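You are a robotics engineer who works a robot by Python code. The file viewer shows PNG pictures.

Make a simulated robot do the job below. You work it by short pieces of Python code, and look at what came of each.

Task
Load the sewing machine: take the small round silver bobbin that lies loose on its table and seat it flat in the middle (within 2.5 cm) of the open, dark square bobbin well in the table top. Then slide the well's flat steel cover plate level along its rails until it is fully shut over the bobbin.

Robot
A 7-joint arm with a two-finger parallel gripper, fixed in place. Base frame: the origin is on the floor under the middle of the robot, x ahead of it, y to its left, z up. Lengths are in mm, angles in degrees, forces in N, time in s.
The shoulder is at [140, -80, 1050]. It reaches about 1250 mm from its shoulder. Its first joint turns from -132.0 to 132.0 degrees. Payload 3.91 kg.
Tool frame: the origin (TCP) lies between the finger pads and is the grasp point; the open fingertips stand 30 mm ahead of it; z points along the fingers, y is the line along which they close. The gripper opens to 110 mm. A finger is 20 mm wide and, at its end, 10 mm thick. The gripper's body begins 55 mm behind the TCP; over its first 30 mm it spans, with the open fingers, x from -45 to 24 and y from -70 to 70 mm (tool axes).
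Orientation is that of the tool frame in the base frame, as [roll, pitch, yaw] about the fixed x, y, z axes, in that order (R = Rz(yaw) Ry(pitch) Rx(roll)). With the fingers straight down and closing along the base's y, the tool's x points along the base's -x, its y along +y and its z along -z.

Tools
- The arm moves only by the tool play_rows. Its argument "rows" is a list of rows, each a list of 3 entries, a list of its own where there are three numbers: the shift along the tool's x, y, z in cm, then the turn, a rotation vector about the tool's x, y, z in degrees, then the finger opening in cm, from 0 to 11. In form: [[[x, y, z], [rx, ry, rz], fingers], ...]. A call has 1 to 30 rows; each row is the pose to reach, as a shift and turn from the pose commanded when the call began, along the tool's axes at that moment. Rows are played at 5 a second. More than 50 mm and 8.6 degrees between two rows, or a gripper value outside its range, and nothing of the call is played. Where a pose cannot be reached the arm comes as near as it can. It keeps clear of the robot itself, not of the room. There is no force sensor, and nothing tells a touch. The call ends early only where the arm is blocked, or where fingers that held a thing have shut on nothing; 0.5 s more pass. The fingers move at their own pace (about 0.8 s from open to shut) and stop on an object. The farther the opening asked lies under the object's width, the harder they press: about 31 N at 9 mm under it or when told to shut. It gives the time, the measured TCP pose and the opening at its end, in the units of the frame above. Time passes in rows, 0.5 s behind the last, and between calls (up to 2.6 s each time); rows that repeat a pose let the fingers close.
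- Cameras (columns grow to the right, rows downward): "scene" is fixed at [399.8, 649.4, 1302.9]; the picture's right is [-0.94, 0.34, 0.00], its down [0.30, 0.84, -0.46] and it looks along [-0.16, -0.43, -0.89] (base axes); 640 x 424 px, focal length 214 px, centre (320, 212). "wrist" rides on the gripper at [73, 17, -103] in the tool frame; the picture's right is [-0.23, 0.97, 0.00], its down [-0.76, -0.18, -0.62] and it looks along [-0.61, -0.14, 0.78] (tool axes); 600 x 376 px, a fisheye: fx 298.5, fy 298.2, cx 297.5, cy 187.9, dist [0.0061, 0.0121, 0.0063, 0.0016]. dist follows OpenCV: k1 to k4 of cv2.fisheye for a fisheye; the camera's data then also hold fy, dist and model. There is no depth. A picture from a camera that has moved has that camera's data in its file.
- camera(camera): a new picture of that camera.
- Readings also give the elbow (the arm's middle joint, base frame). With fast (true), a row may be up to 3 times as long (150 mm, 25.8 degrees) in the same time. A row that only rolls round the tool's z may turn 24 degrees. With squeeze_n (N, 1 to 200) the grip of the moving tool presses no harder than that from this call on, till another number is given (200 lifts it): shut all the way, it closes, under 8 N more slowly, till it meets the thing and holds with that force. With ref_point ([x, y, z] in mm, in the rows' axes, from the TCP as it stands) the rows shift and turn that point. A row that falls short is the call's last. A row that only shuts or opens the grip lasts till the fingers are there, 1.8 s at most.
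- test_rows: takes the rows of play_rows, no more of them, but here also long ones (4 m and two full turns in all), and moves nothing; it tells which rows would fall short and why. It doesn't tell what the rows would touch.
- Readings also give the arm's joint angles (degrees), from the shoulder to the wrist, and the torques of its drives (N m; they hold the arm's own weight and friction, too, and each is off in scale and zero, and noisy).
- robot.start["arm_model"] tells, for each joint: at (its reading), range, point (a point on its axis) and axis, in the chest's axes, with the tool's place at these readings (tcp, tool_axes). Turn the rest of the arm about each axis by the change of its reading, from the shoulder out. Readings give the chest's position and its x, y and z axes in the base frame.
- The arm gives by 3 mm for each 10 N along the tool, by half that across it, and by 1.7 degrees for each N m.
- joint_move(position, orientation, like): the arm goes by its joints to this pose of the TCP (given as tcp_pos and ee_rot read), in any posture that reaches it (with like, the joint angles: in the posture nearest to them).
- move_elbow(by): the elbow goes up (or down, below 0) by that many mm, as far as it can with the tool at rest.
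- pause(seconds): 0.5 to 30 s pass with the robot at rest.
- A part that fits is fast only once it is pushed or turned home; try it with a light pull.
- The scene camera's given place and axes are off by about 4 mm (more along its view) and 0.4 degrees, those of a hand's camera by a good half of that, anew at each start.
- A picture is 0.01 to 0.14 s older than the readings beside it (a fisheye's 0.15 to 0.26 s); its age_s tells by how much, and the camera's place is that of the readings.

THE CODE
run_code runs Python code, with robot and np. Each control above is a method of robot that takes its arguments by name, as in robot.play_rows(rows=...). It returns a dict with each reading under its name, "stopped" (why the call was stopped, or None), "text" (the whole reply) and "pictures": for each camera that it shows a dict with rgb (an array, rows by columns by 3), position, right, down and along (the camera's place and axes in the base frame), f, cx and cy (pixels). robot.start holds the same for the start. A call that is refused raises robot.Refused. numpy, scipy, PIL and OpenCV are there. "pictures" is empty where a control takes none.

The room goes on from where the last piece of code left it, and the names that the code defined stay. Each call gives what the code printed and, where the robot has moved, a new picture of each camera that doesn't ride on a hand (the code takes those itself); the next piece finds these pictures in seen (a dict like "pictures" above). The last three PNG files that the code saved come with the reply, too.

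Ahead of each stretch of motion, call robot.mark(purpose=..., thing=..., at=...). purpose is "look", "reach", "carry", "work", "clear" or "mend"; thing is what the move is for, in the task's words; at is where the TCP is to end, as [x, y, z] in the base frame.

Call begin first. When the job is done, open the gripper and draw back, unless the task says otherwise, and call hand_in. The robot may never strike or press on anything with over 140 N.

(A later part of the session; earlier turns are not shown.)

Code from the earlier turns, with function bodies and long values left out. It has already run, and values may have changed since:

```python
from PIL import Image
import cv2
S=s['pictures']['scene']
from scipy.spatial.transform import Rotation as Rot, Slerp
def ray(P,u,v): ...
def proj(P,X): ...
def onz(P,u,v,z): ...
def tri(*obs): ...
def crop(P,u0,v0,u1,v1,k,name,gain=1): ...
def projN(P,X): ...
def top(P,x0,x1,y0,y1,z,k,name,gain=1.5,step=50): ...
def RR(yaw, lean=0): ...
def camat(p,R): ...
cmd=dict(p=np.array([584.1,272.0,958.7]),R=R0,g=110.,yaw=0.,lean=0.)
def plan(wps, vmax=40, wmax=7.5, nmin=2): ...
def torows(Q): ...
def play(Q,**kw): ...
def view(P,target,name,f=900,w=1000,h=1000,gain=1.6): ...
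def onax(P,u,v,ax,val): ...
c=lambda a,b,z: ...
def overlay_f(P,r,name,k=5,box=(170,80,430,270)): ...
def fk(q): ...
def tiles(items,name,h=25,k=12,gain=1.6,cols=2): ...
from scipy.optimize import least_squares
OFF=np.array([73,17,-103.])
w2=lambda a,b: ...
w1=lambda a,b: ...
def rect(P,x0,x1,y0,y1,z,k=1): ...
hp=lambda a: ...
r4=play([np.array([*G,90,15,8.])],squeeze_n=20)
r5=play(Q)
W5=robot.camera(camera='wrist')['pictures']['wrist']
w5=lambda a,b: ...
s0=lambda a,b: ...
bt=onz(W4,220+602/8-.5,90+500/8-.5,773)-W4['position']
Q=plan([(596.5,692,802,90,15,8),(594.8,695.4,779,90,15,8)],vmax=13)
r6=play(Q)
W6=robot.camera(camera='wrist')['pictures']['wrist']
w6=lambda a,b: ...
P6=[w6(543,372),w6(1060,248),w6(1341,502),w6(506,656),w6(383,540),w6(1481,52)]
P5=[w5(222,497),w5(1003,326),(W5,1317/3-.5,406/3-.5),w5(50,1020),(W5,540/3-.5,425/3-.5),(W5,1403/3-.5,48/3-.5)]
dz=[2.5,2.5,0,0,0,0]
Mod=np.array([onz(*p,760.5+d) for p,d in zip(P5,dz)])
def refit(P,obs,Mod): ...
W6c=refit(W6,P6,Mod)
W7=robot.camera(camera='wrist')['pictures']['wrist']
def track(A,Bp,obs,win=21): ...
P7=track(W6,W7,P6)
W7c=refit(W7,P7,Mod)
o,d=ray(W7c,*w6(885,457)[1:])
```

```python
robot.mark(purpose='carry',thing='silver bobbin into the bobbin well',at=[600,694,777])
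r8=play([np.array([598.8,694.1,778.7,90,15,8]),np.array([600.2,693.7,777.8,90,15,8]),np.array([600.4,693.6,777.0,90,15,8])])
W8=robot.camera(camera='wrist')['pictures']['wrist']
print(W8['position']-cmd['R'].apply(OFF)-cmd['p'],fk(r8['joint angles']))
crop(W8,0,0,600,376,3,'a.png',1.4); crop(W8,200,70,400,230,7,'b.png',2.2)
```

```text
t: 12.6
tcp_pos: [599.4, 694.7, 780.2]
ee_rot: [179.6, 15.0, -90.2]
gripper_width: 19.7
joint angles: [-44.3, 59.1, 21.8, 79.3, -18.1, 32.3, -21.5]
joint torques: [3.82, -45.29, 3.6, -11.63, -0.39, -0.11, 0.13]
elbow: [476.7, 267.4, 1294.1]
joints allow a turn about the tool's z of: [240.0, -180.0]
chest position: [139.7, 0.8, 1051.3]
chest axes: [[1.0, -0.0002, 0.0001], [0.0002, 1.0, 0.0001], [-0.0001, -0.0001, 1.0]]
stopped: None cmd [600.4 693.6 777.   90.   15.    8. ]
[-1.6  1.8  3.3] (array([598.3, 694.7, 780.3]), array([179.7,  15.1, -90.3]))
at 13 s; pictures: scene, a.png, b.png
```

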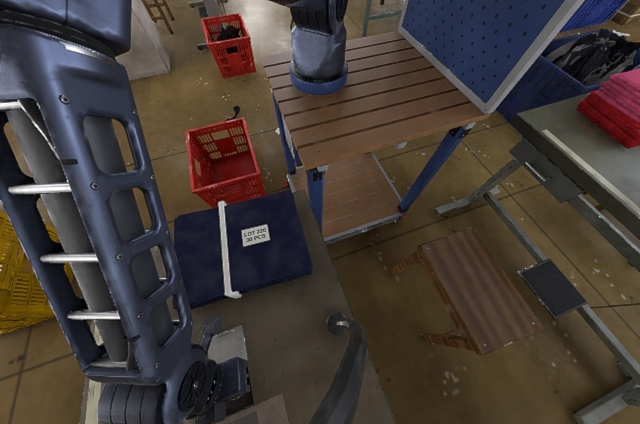

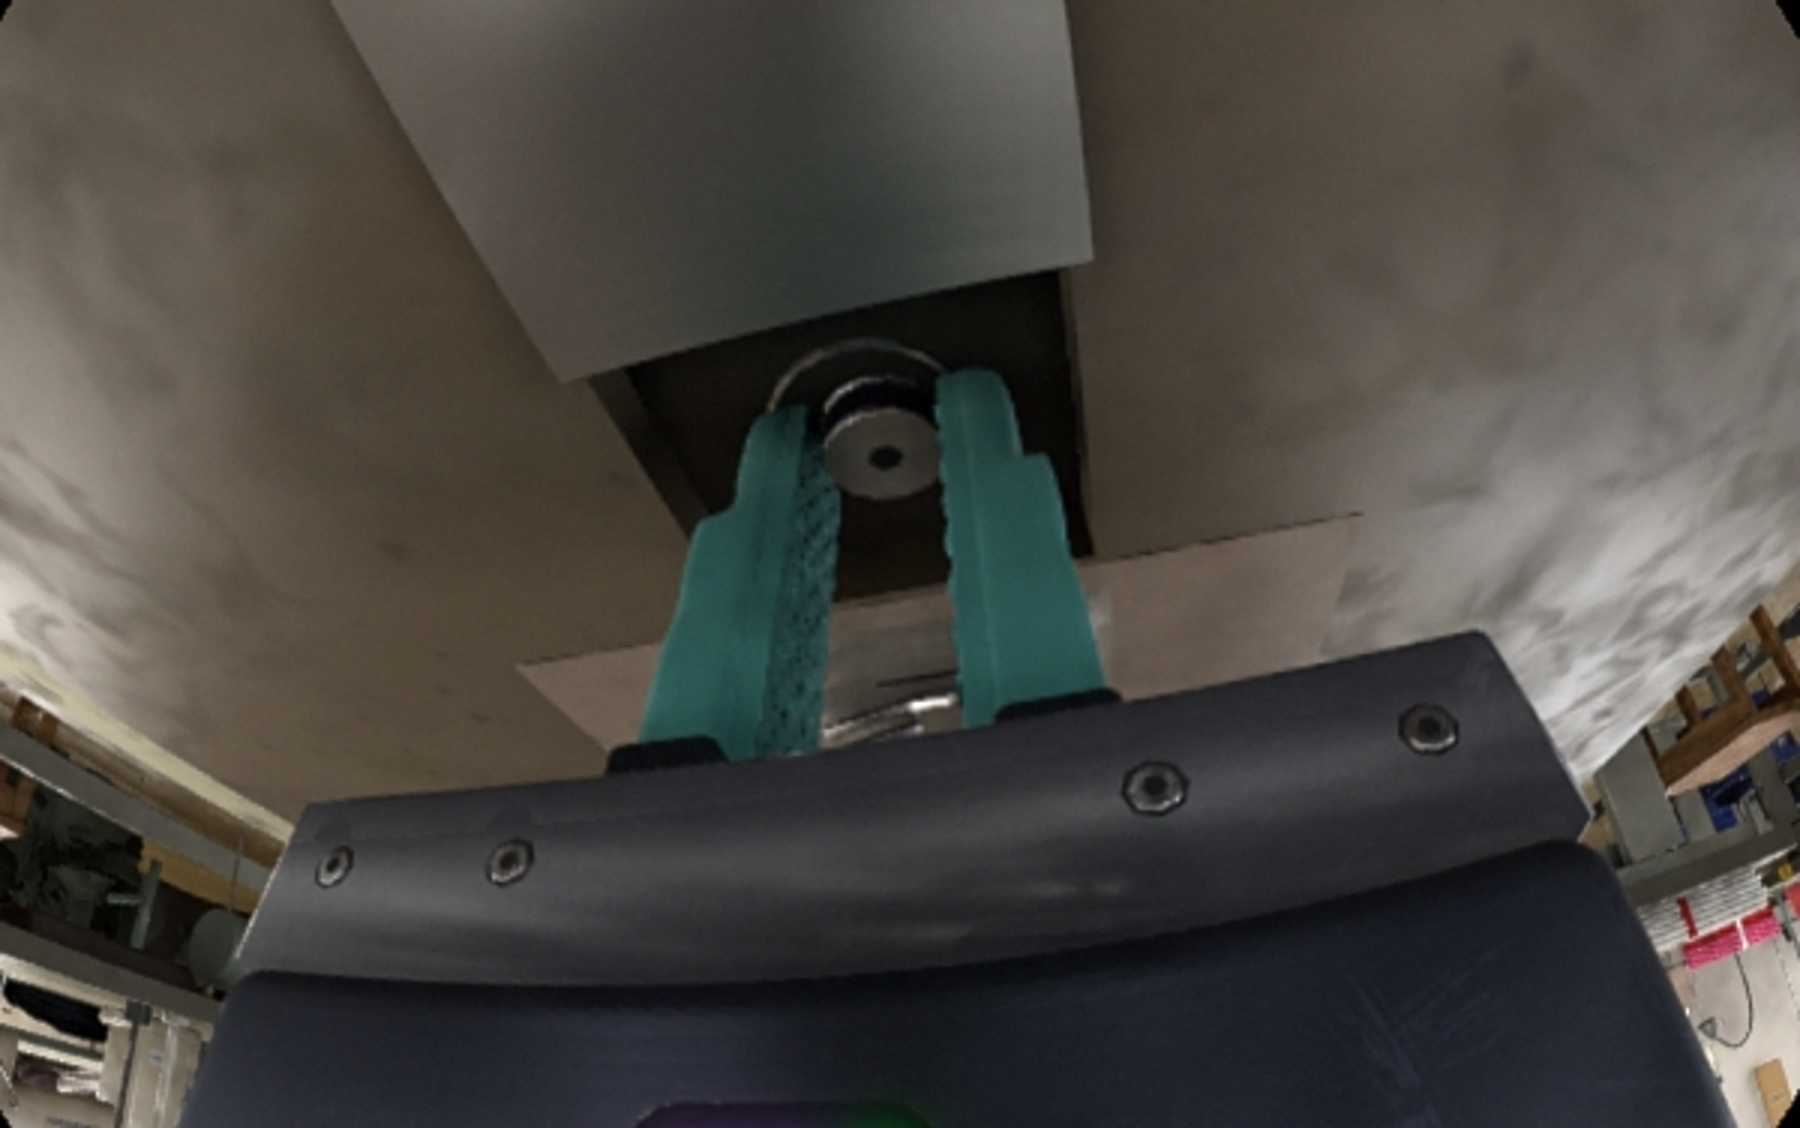

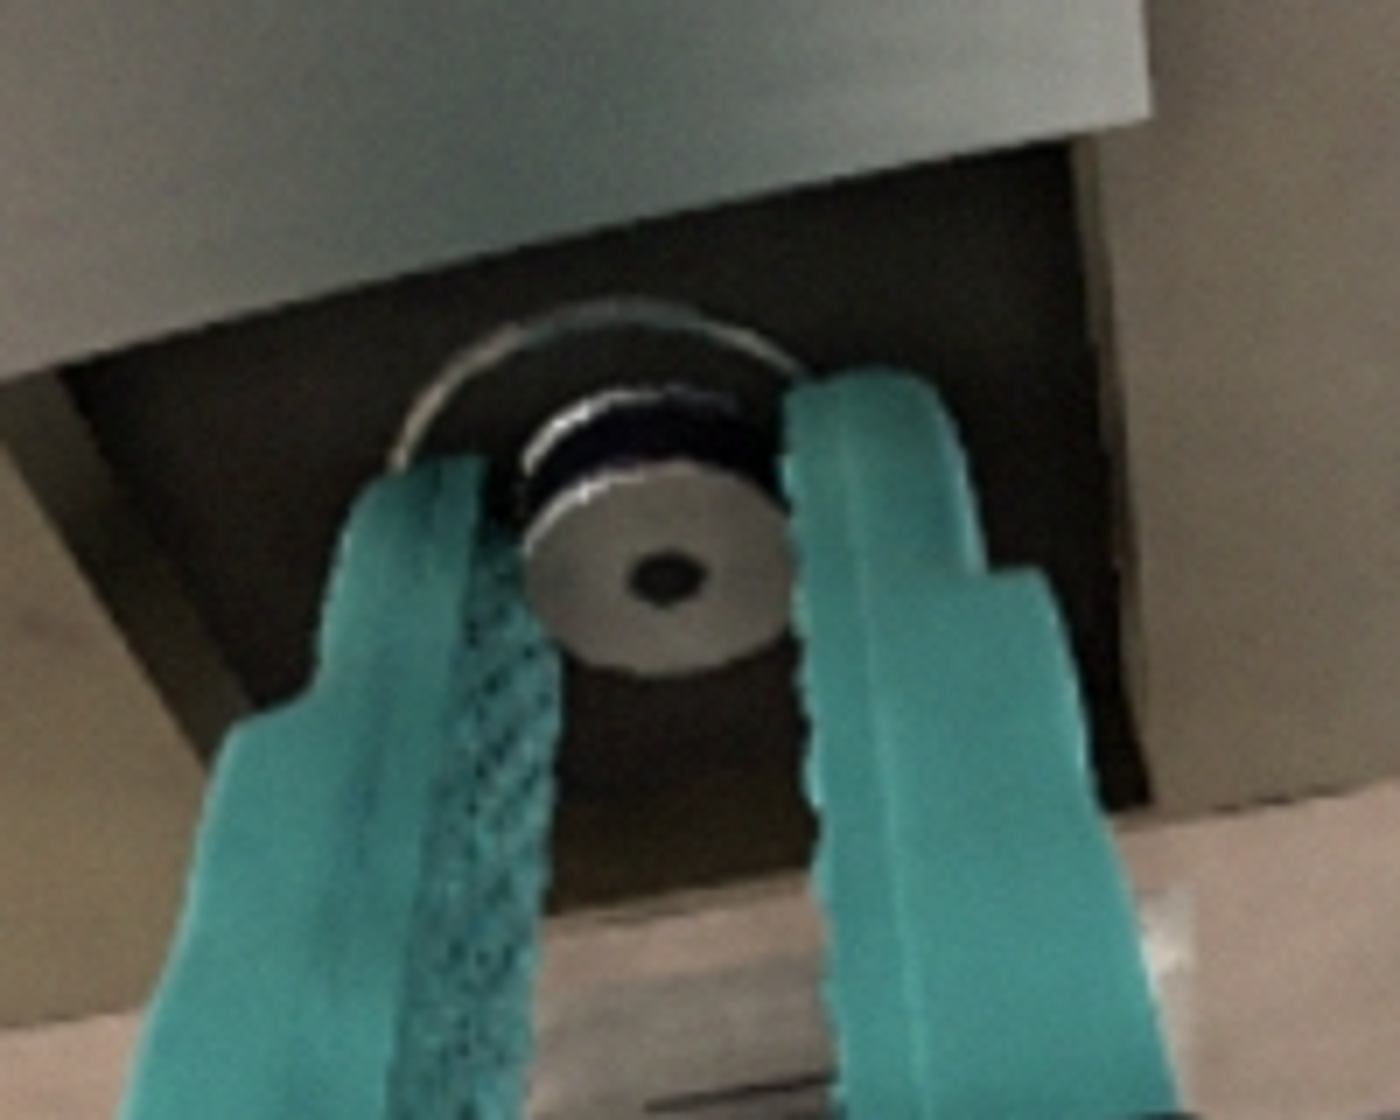

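```python
robot.mark(purpose='clear',thing='silver bobbin',at=[600,686,810])
r9=play([np.array([599.6,694.2,780.3,90,15,8]),np.array([599.6,694.2,780.3,90,15,32])])
W9=robot.camera(camera='wrist')['pictures']['wrist']
crop(W9,200,70,400,230,7,'b.png',2.2)
```

```text
t: 13.5
tcp_pos: [599.6, 694.6, 779.8]
ee_rot: [-179.8, 15.0, -90.1]
gripper_width: 32.0
joint angles: [-44.7, 59.0, 21.4, 79.4, -18.3, 32.1, -21.2]
joint torques: [-0.41, -52.49, 6.17, -15.37, -0.04, -0.53, 0.36]
elbow: [473.3, 274.4, 1293.8]
joints allow a turn about the tool's z of: [240.0, -180.0]
chest position: [139.9, 0.9, 1051.3]
chest axes: [[1.0, -0.0002, -0.0001], [0.0002, 1.0, 0.0], [0.0001, 0.0, 1.0]]
stopped: None cmd [599.6 694.2 780.3  90.   15.   32. ]
at 14 s; pictures: scene, b.png
```

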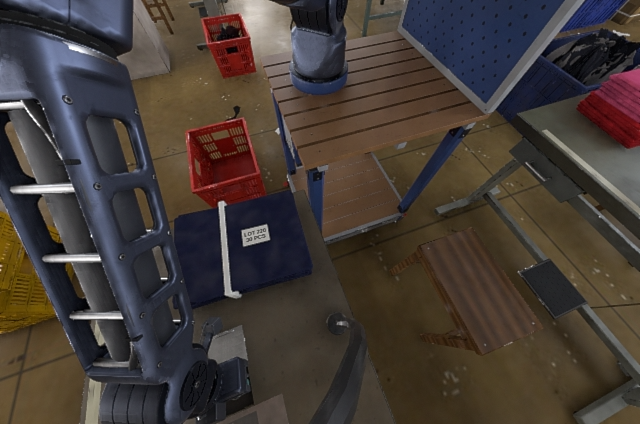

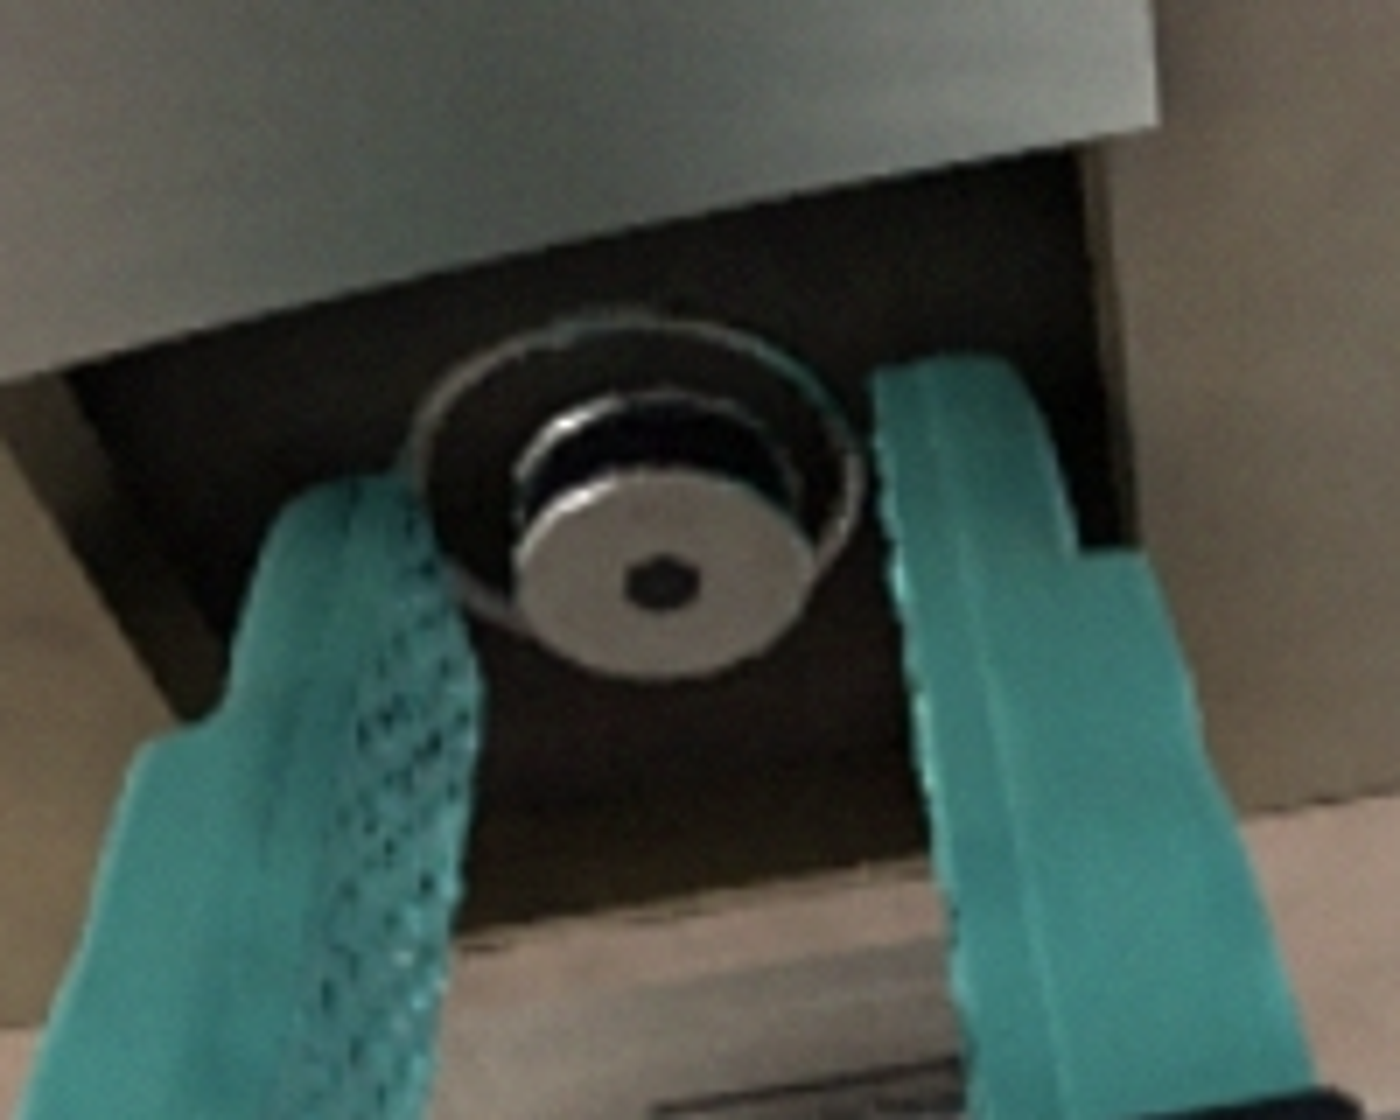

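```python
robot.mark(purpose='reach',thing='steel cover plate',at=[601,573,792])
Q=plan([(599.6,690,802,90,15,32),(600,665,817,90,12,28),(600.5,610,816,90,4,18),(601,580,810,90,0.5,16),(601,573,802,90,0,16)],vmax=24); print(Q)
r10=play(Q)
W10=robot.camera(camera='wrist')['pictures']['wrist']
print(W10['position']-cmd['R'].apply(OFF)-cmd['p'],fk(r10['joint angles']))
crop(W10,0,0,600,376,3,'a.png',1.4); crop(W10,190,90,410,260,7,'b.png',1.8)
```

```text
[[599.6 693.5 789.6  90.   15.   32. ]
 [599.6 686.7 806.6  90.   14.8  31.7]
 [600.  666.3 816.9  90.   12.2  28.2]
 [600.2 643.  816.8  90.    8.8  23.6]
 [600.4 619.7 816.3  90.    5.3  19.2]
 [600.7 596.5 814.6  90.    2.3  16.8]
 [601.  578.8 809.3  90.    0.4  16. ]
 [601.  573.  802.   90.    0.   16. ]]
t: 15.7
tcp_pos: [600.8, 572.3, 802.1]
ee_rot: [180.0, -0.1, -90.2]
gripper_width: 15.6
joint angles: [-43.3, 51.6, 17.1, 89.8, -20.2, 41.8, -20.4]
joint torques: [0.01, -47.65, 5.55, -14.24, -0.1, -0.25, 0.2]
elbow: [458.7, 239.4, 1354.0]
joints allow a turn about the tool's z of: [250.0, -180.0]
chest position: [139.9, 0.9, 1051.3]
chest axes: [[1.0, -0.0002, -0.0001], [0.0002, 1.0, 0.0], [0.0001, 0.0, 1.0]]
stopped: None cmd [601. 573. 802.  90.   0.  16.]
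[ 0.4  0.5 -0.1] (array([599.8, 572.8, 802.6]), array([179.9,  -0.1, -90.1]))
at 16 s; pictures: scene, a.png, b.png
```

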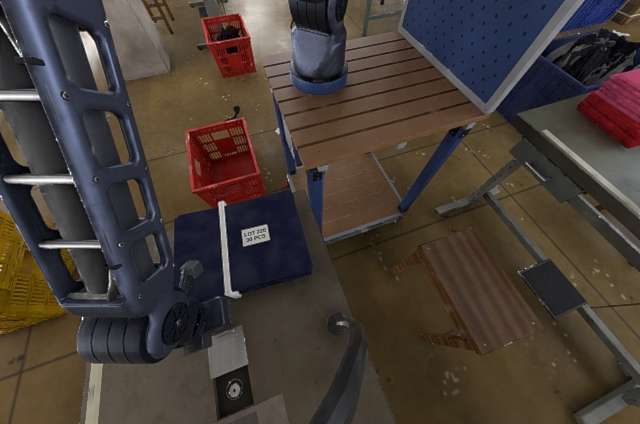

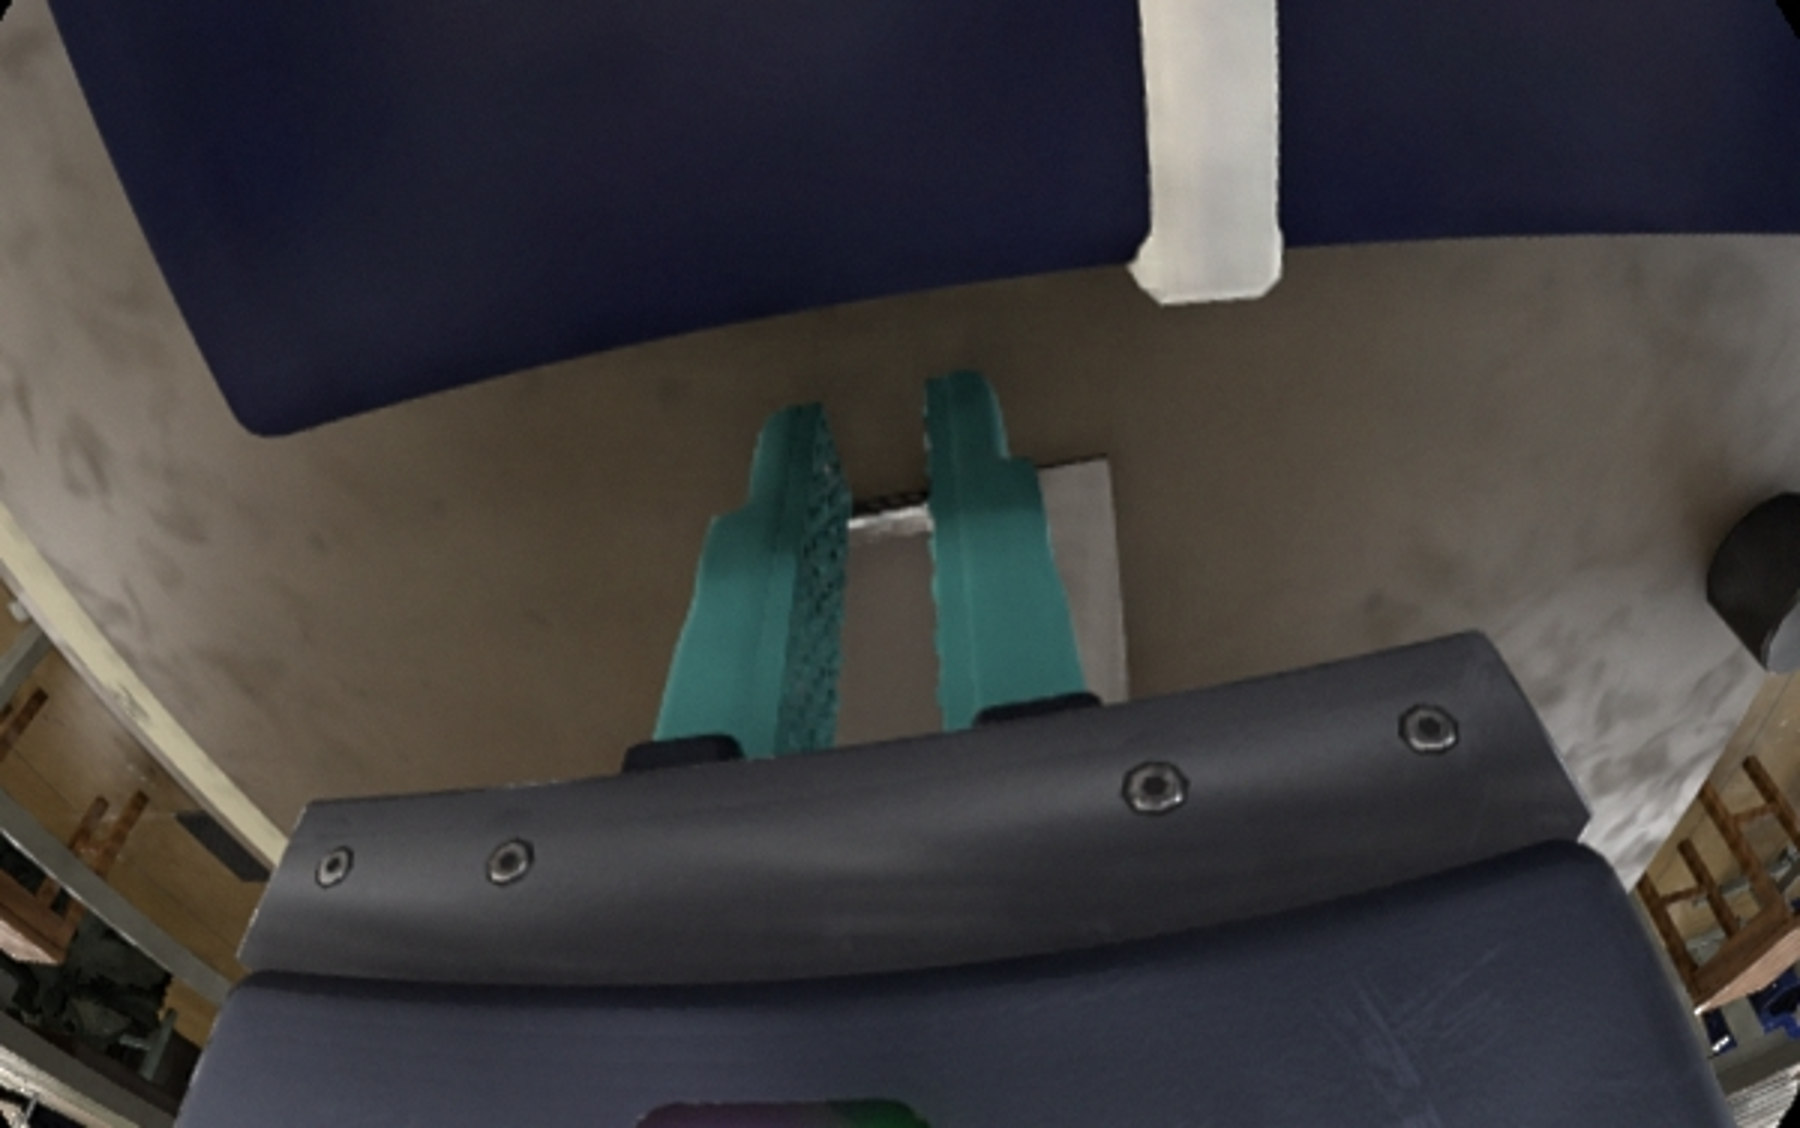

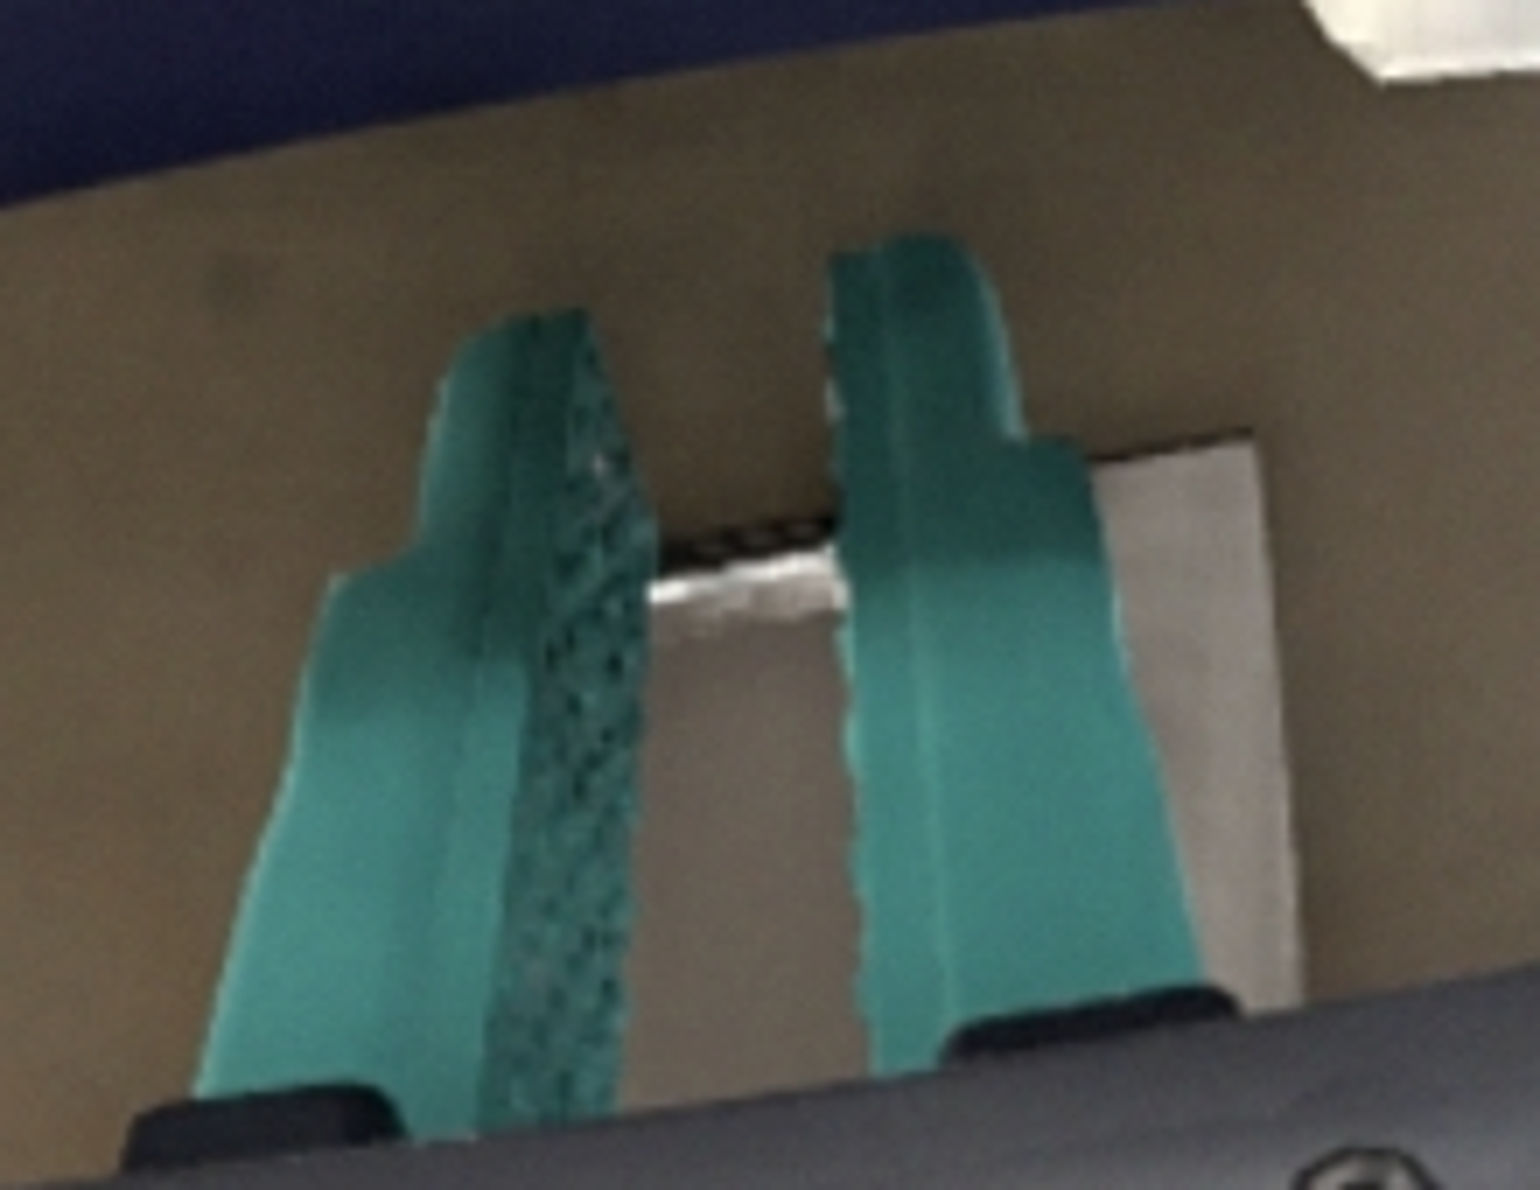

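```python
wa=lambda a,b:(W10,190+a/7-.5,90+b/7-.5)
w9=lambda a,b:(W9,200+a/7-.5,70+b/7-.5)
for zt in(759,761,763):
    e=onz(*wa(1255,428),zt); e2=onz(*wa(745,523),zt); print(zt,'rear edge',e,e2,'plate top',onax(*wa(1255,445),1,e[1]),'ridge top',onax(*wa(745,575),1,e2[1]),'front',onz(*w9(1158,125),zt+2),'far edge',onz(*w9(700,903),zt))
S10=seen['scene']; top(S10,520,700,550,790,760,5,'b.png',1.6,20)
```

```text
759 rear edge [563.9 596.1 759. ] [607.4 595.9 759. ] plate top [564.5 596.1 761.5] ridge top [607.4 595.9 766.6] front [564.3 669.3 761. ] far edge [607.  740.1 759. ]
761 rear edge [564.2 594.7 761. ] [607.1 594.6 761. ] plate top [564.7 594.7 763.5] ridge top [607.1 594.6 768.5] front [564.6 667.8 763. ] far edge [606.5 737.2 761. ]
763 rear edge [564.5 593.4 763. ] [606.8 593.3 763. ] plate top [565.  593.4 765.4] ridge top [606.8 593.3 770.4] front [565.  666.4 765. ] far edge [606.  734.4 763. ]
at 16 s; pictures: b.png
```

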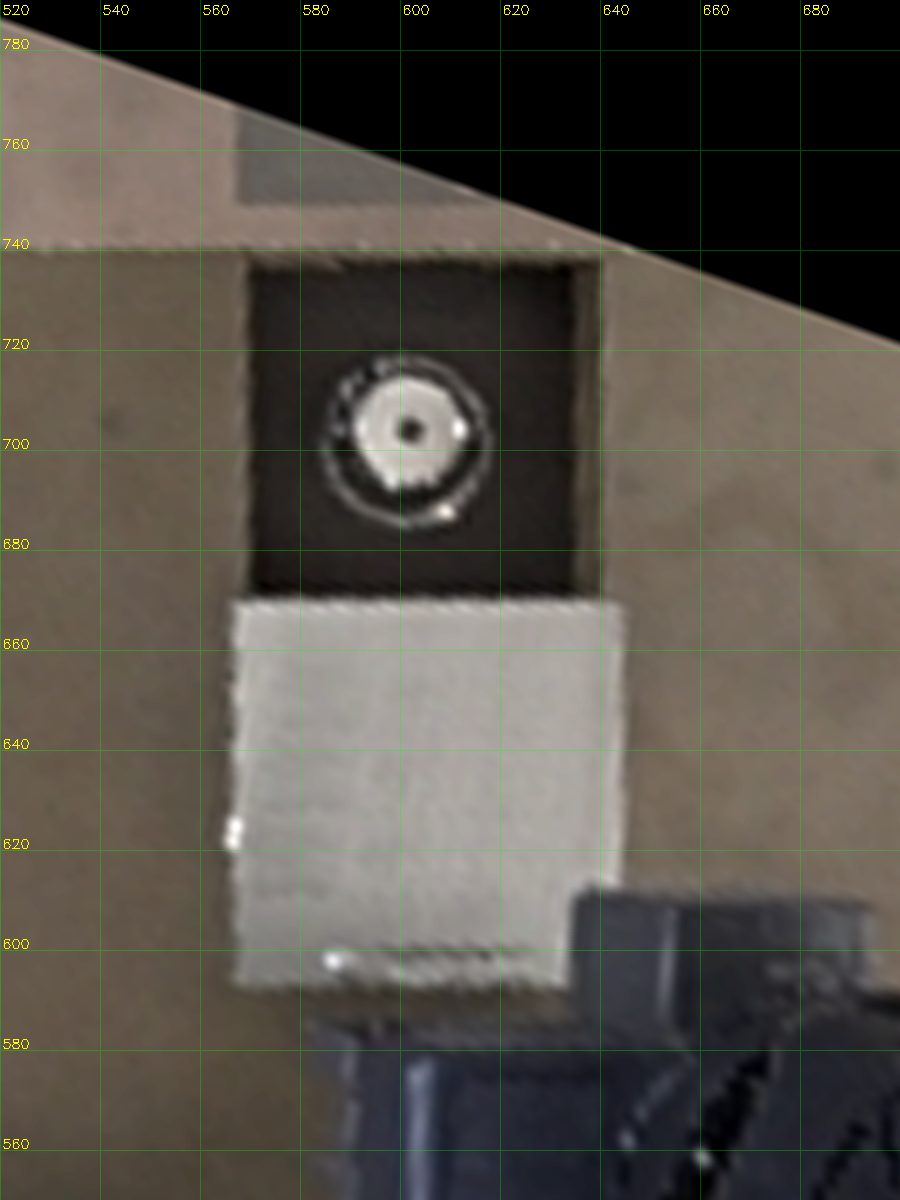

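```python
robot.mark(purpose='work',thing='steel cover plate, slid shut',at=[601.5,654,792])
Q=[np.array([601.5,y,z,90,0,16.]) for y,z in[(573.5,797),(576,792.8),(581,792),(588,792),(597,792),(607,792),(617,792),(627,792),(636,792),(643,792),(648,792),(651.5,792),(654,792)]]
r11=play(Q)
W11=robot.camera(camera='wrist')['pictures']['wrist']
print(W11['position']-cmd['R'].apply(OFF)-cmd['p'],fk(r11['joint angles']))
crop(W11,0,0,600,376,3,'a.png',1.4); crop(W11,190,90,410,260,7,'b.png',1.8)
```

```text
t: 18.6
tcp_pos: [600.1, 653.4, 791.6]
ee_rot: [179.9, -0.3, -90.1]
gripper_width: 15.6
joint angles: [-47.6, 57.9, 17.2, 77.3, -19.8, 48.1, -19.3]
joint torques: [-2.88, -52.56, 6.32, -17.19, -0.19, -1.67, 0.21]
elbow: [452.6, 285.0, 1303.0]
joints allow a turn about the tool's z of: [240.0, -170.0]
chest position: [139.8, 0.8, 1051.3]
chest axes: [[1.0, -0.0002, 0.0], [0.0002, 1.0, 0.0001], [0.0, -0.0001, 1.0]]
stopped: None cmd [601.5 654.  792.   90.    0.   16. ]
[-0.3  0.3  0.1] (array([600.7, 652.4, 791.7]), array([179.9,  -0.4, -90.2]))
at 19 s; pictures: scene, a.png, b.png
```

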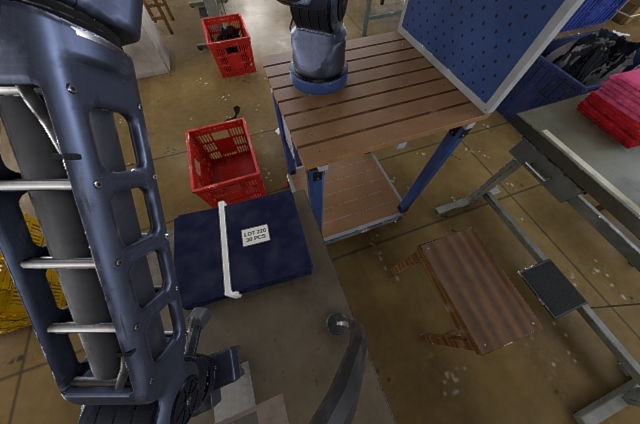

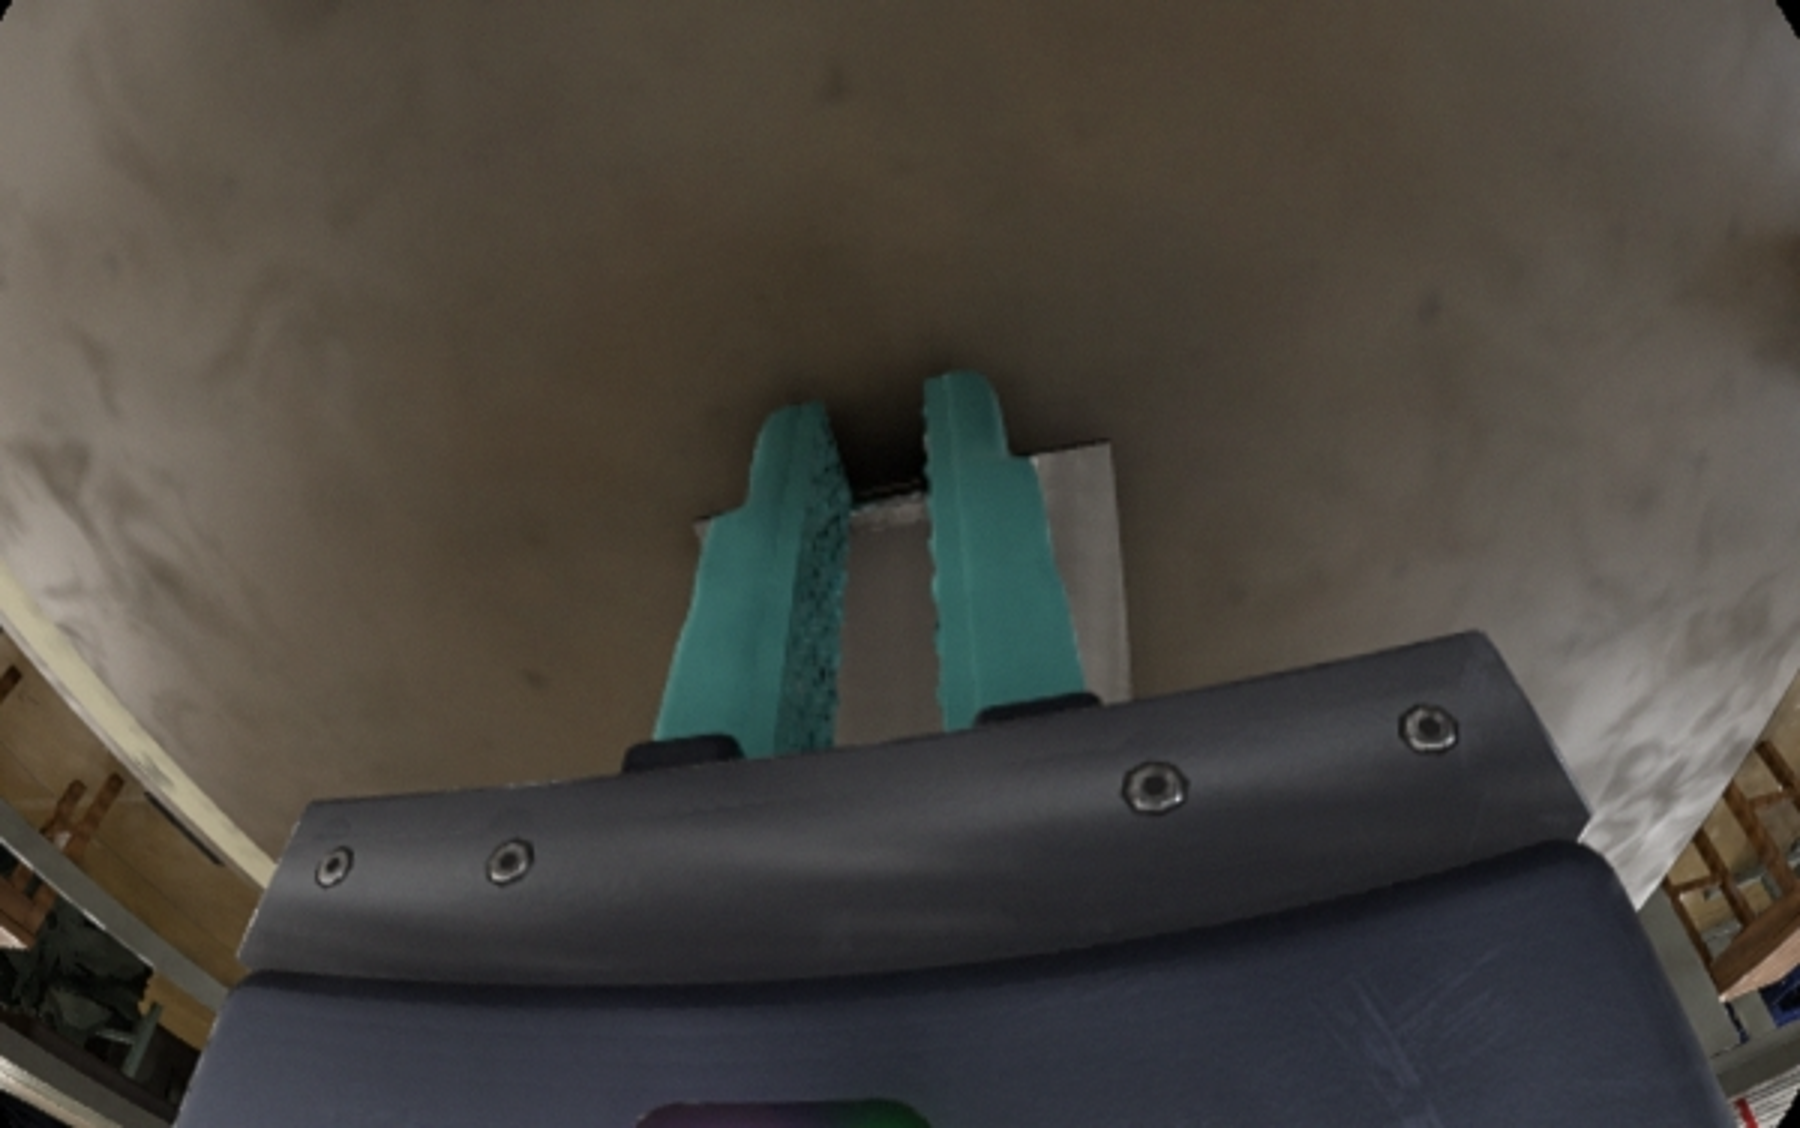

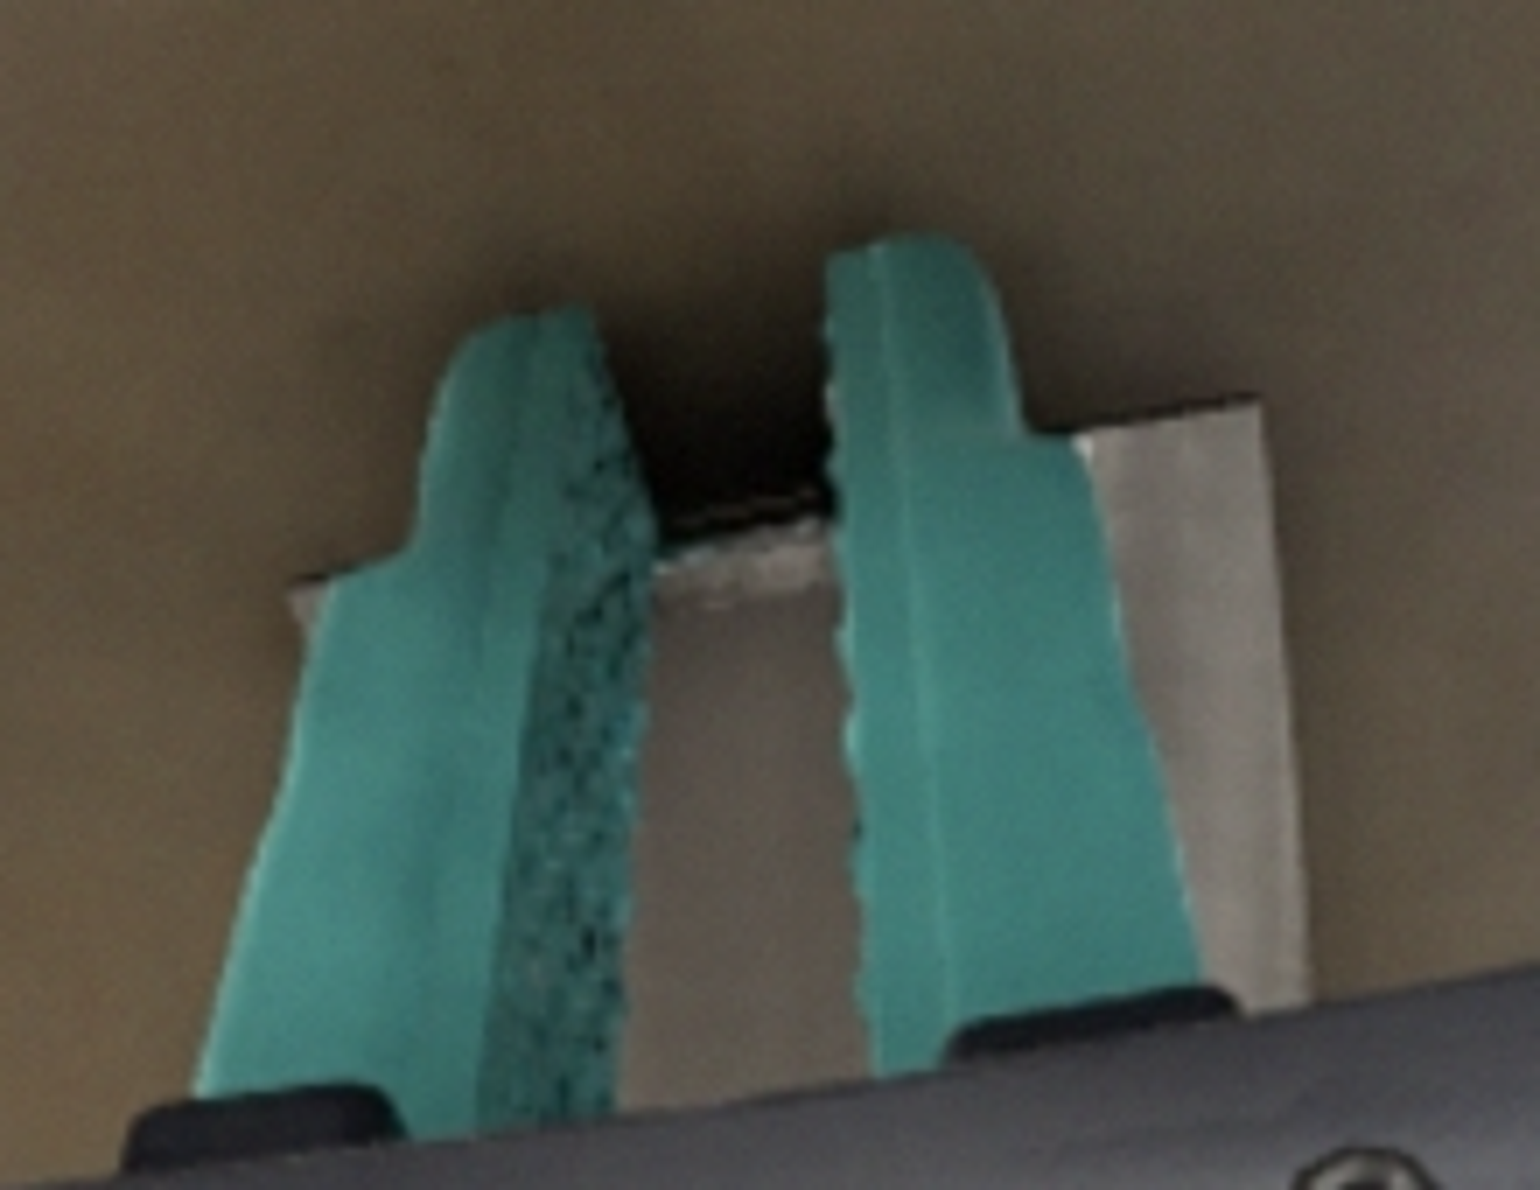

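```python
S11=seen['scene']; top(S11,520,680,630,790,760,6,'b.png',2,20); top(S,520,680,630,790,760,6,'a.png',2,20)
Image.fromarray(np.hstack([np.array(Image.open(n)) for n in('a.png','b.png')])).save('a.png')
crop(S11,190,350,300,424,12,'b.png',2)
def prof(P,x0,x1,y0,y1,z=762):
    return rect(P,x0,x1,y0,y1,z).mean(1)[::-1].round(0)
print('y',np.arange(661,681));print('open front',prof(S,572,590,660,680))
print('y',np.arange(585,605));print('open rear',prof(S,569,579,584,604))
print('y',np.arange(655,675));print('now rear',prof(S11,569,579,654,674))
print('y',np.arange(729,749));print('before',prof(S,575,620,728,748));print('now',prof(S11,575,620,728,748))
print(onz(W11,190+1260/7-.5,90+392/7-.5,763))
```

```text
y [661 662 663 664 665 666 667 668 669 670 671 672 673 674 675 676 677 678
 679 680]
open front [108. 108. 108. 109. 110. 111. 116. 120. 106.  70.  33.  15.  13.  17.
  19.  20.  20.  21.  22.  24.]
y [585 586 587 588 589 590 591 592 593 594 595 596 597 598 599 600 601 602
 603 604]
open rear [54. 54. 53. 52. 52. 50. 50. 56. 70. 85. 92. 92. 90. 90. 90. 91. 92. 93.
 94. 95.]
y [655 656 657 658 659 660 661 662 663 664 665 666 667 668 669 670 671 672
 673 674]
now rear [41. 41. 40. 39. 40. 39. 38. 37. 43. 56. 70. 75. 74. 72. 71. 70. 71. 72.
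 71. 69.]
y [729 730 731 732 733 734 735 736 737 738 739 740 741 742 743 744 745 746
 747 748]
before [28. 27. 26. 25. 24. 23. 22. 23. 29. 42. 57. 67. 75. 76. 75. 75. 76. 77.
 78. 74.]
now [92. 92. 92. 91. 91. 92. 93. 93. 92. 92. 92. 88. 78. 71. 71. 71. 72. 73.
 74. 71.]
[565. 664. 763.]
at 19 s; pictures: a.png, b.png
```

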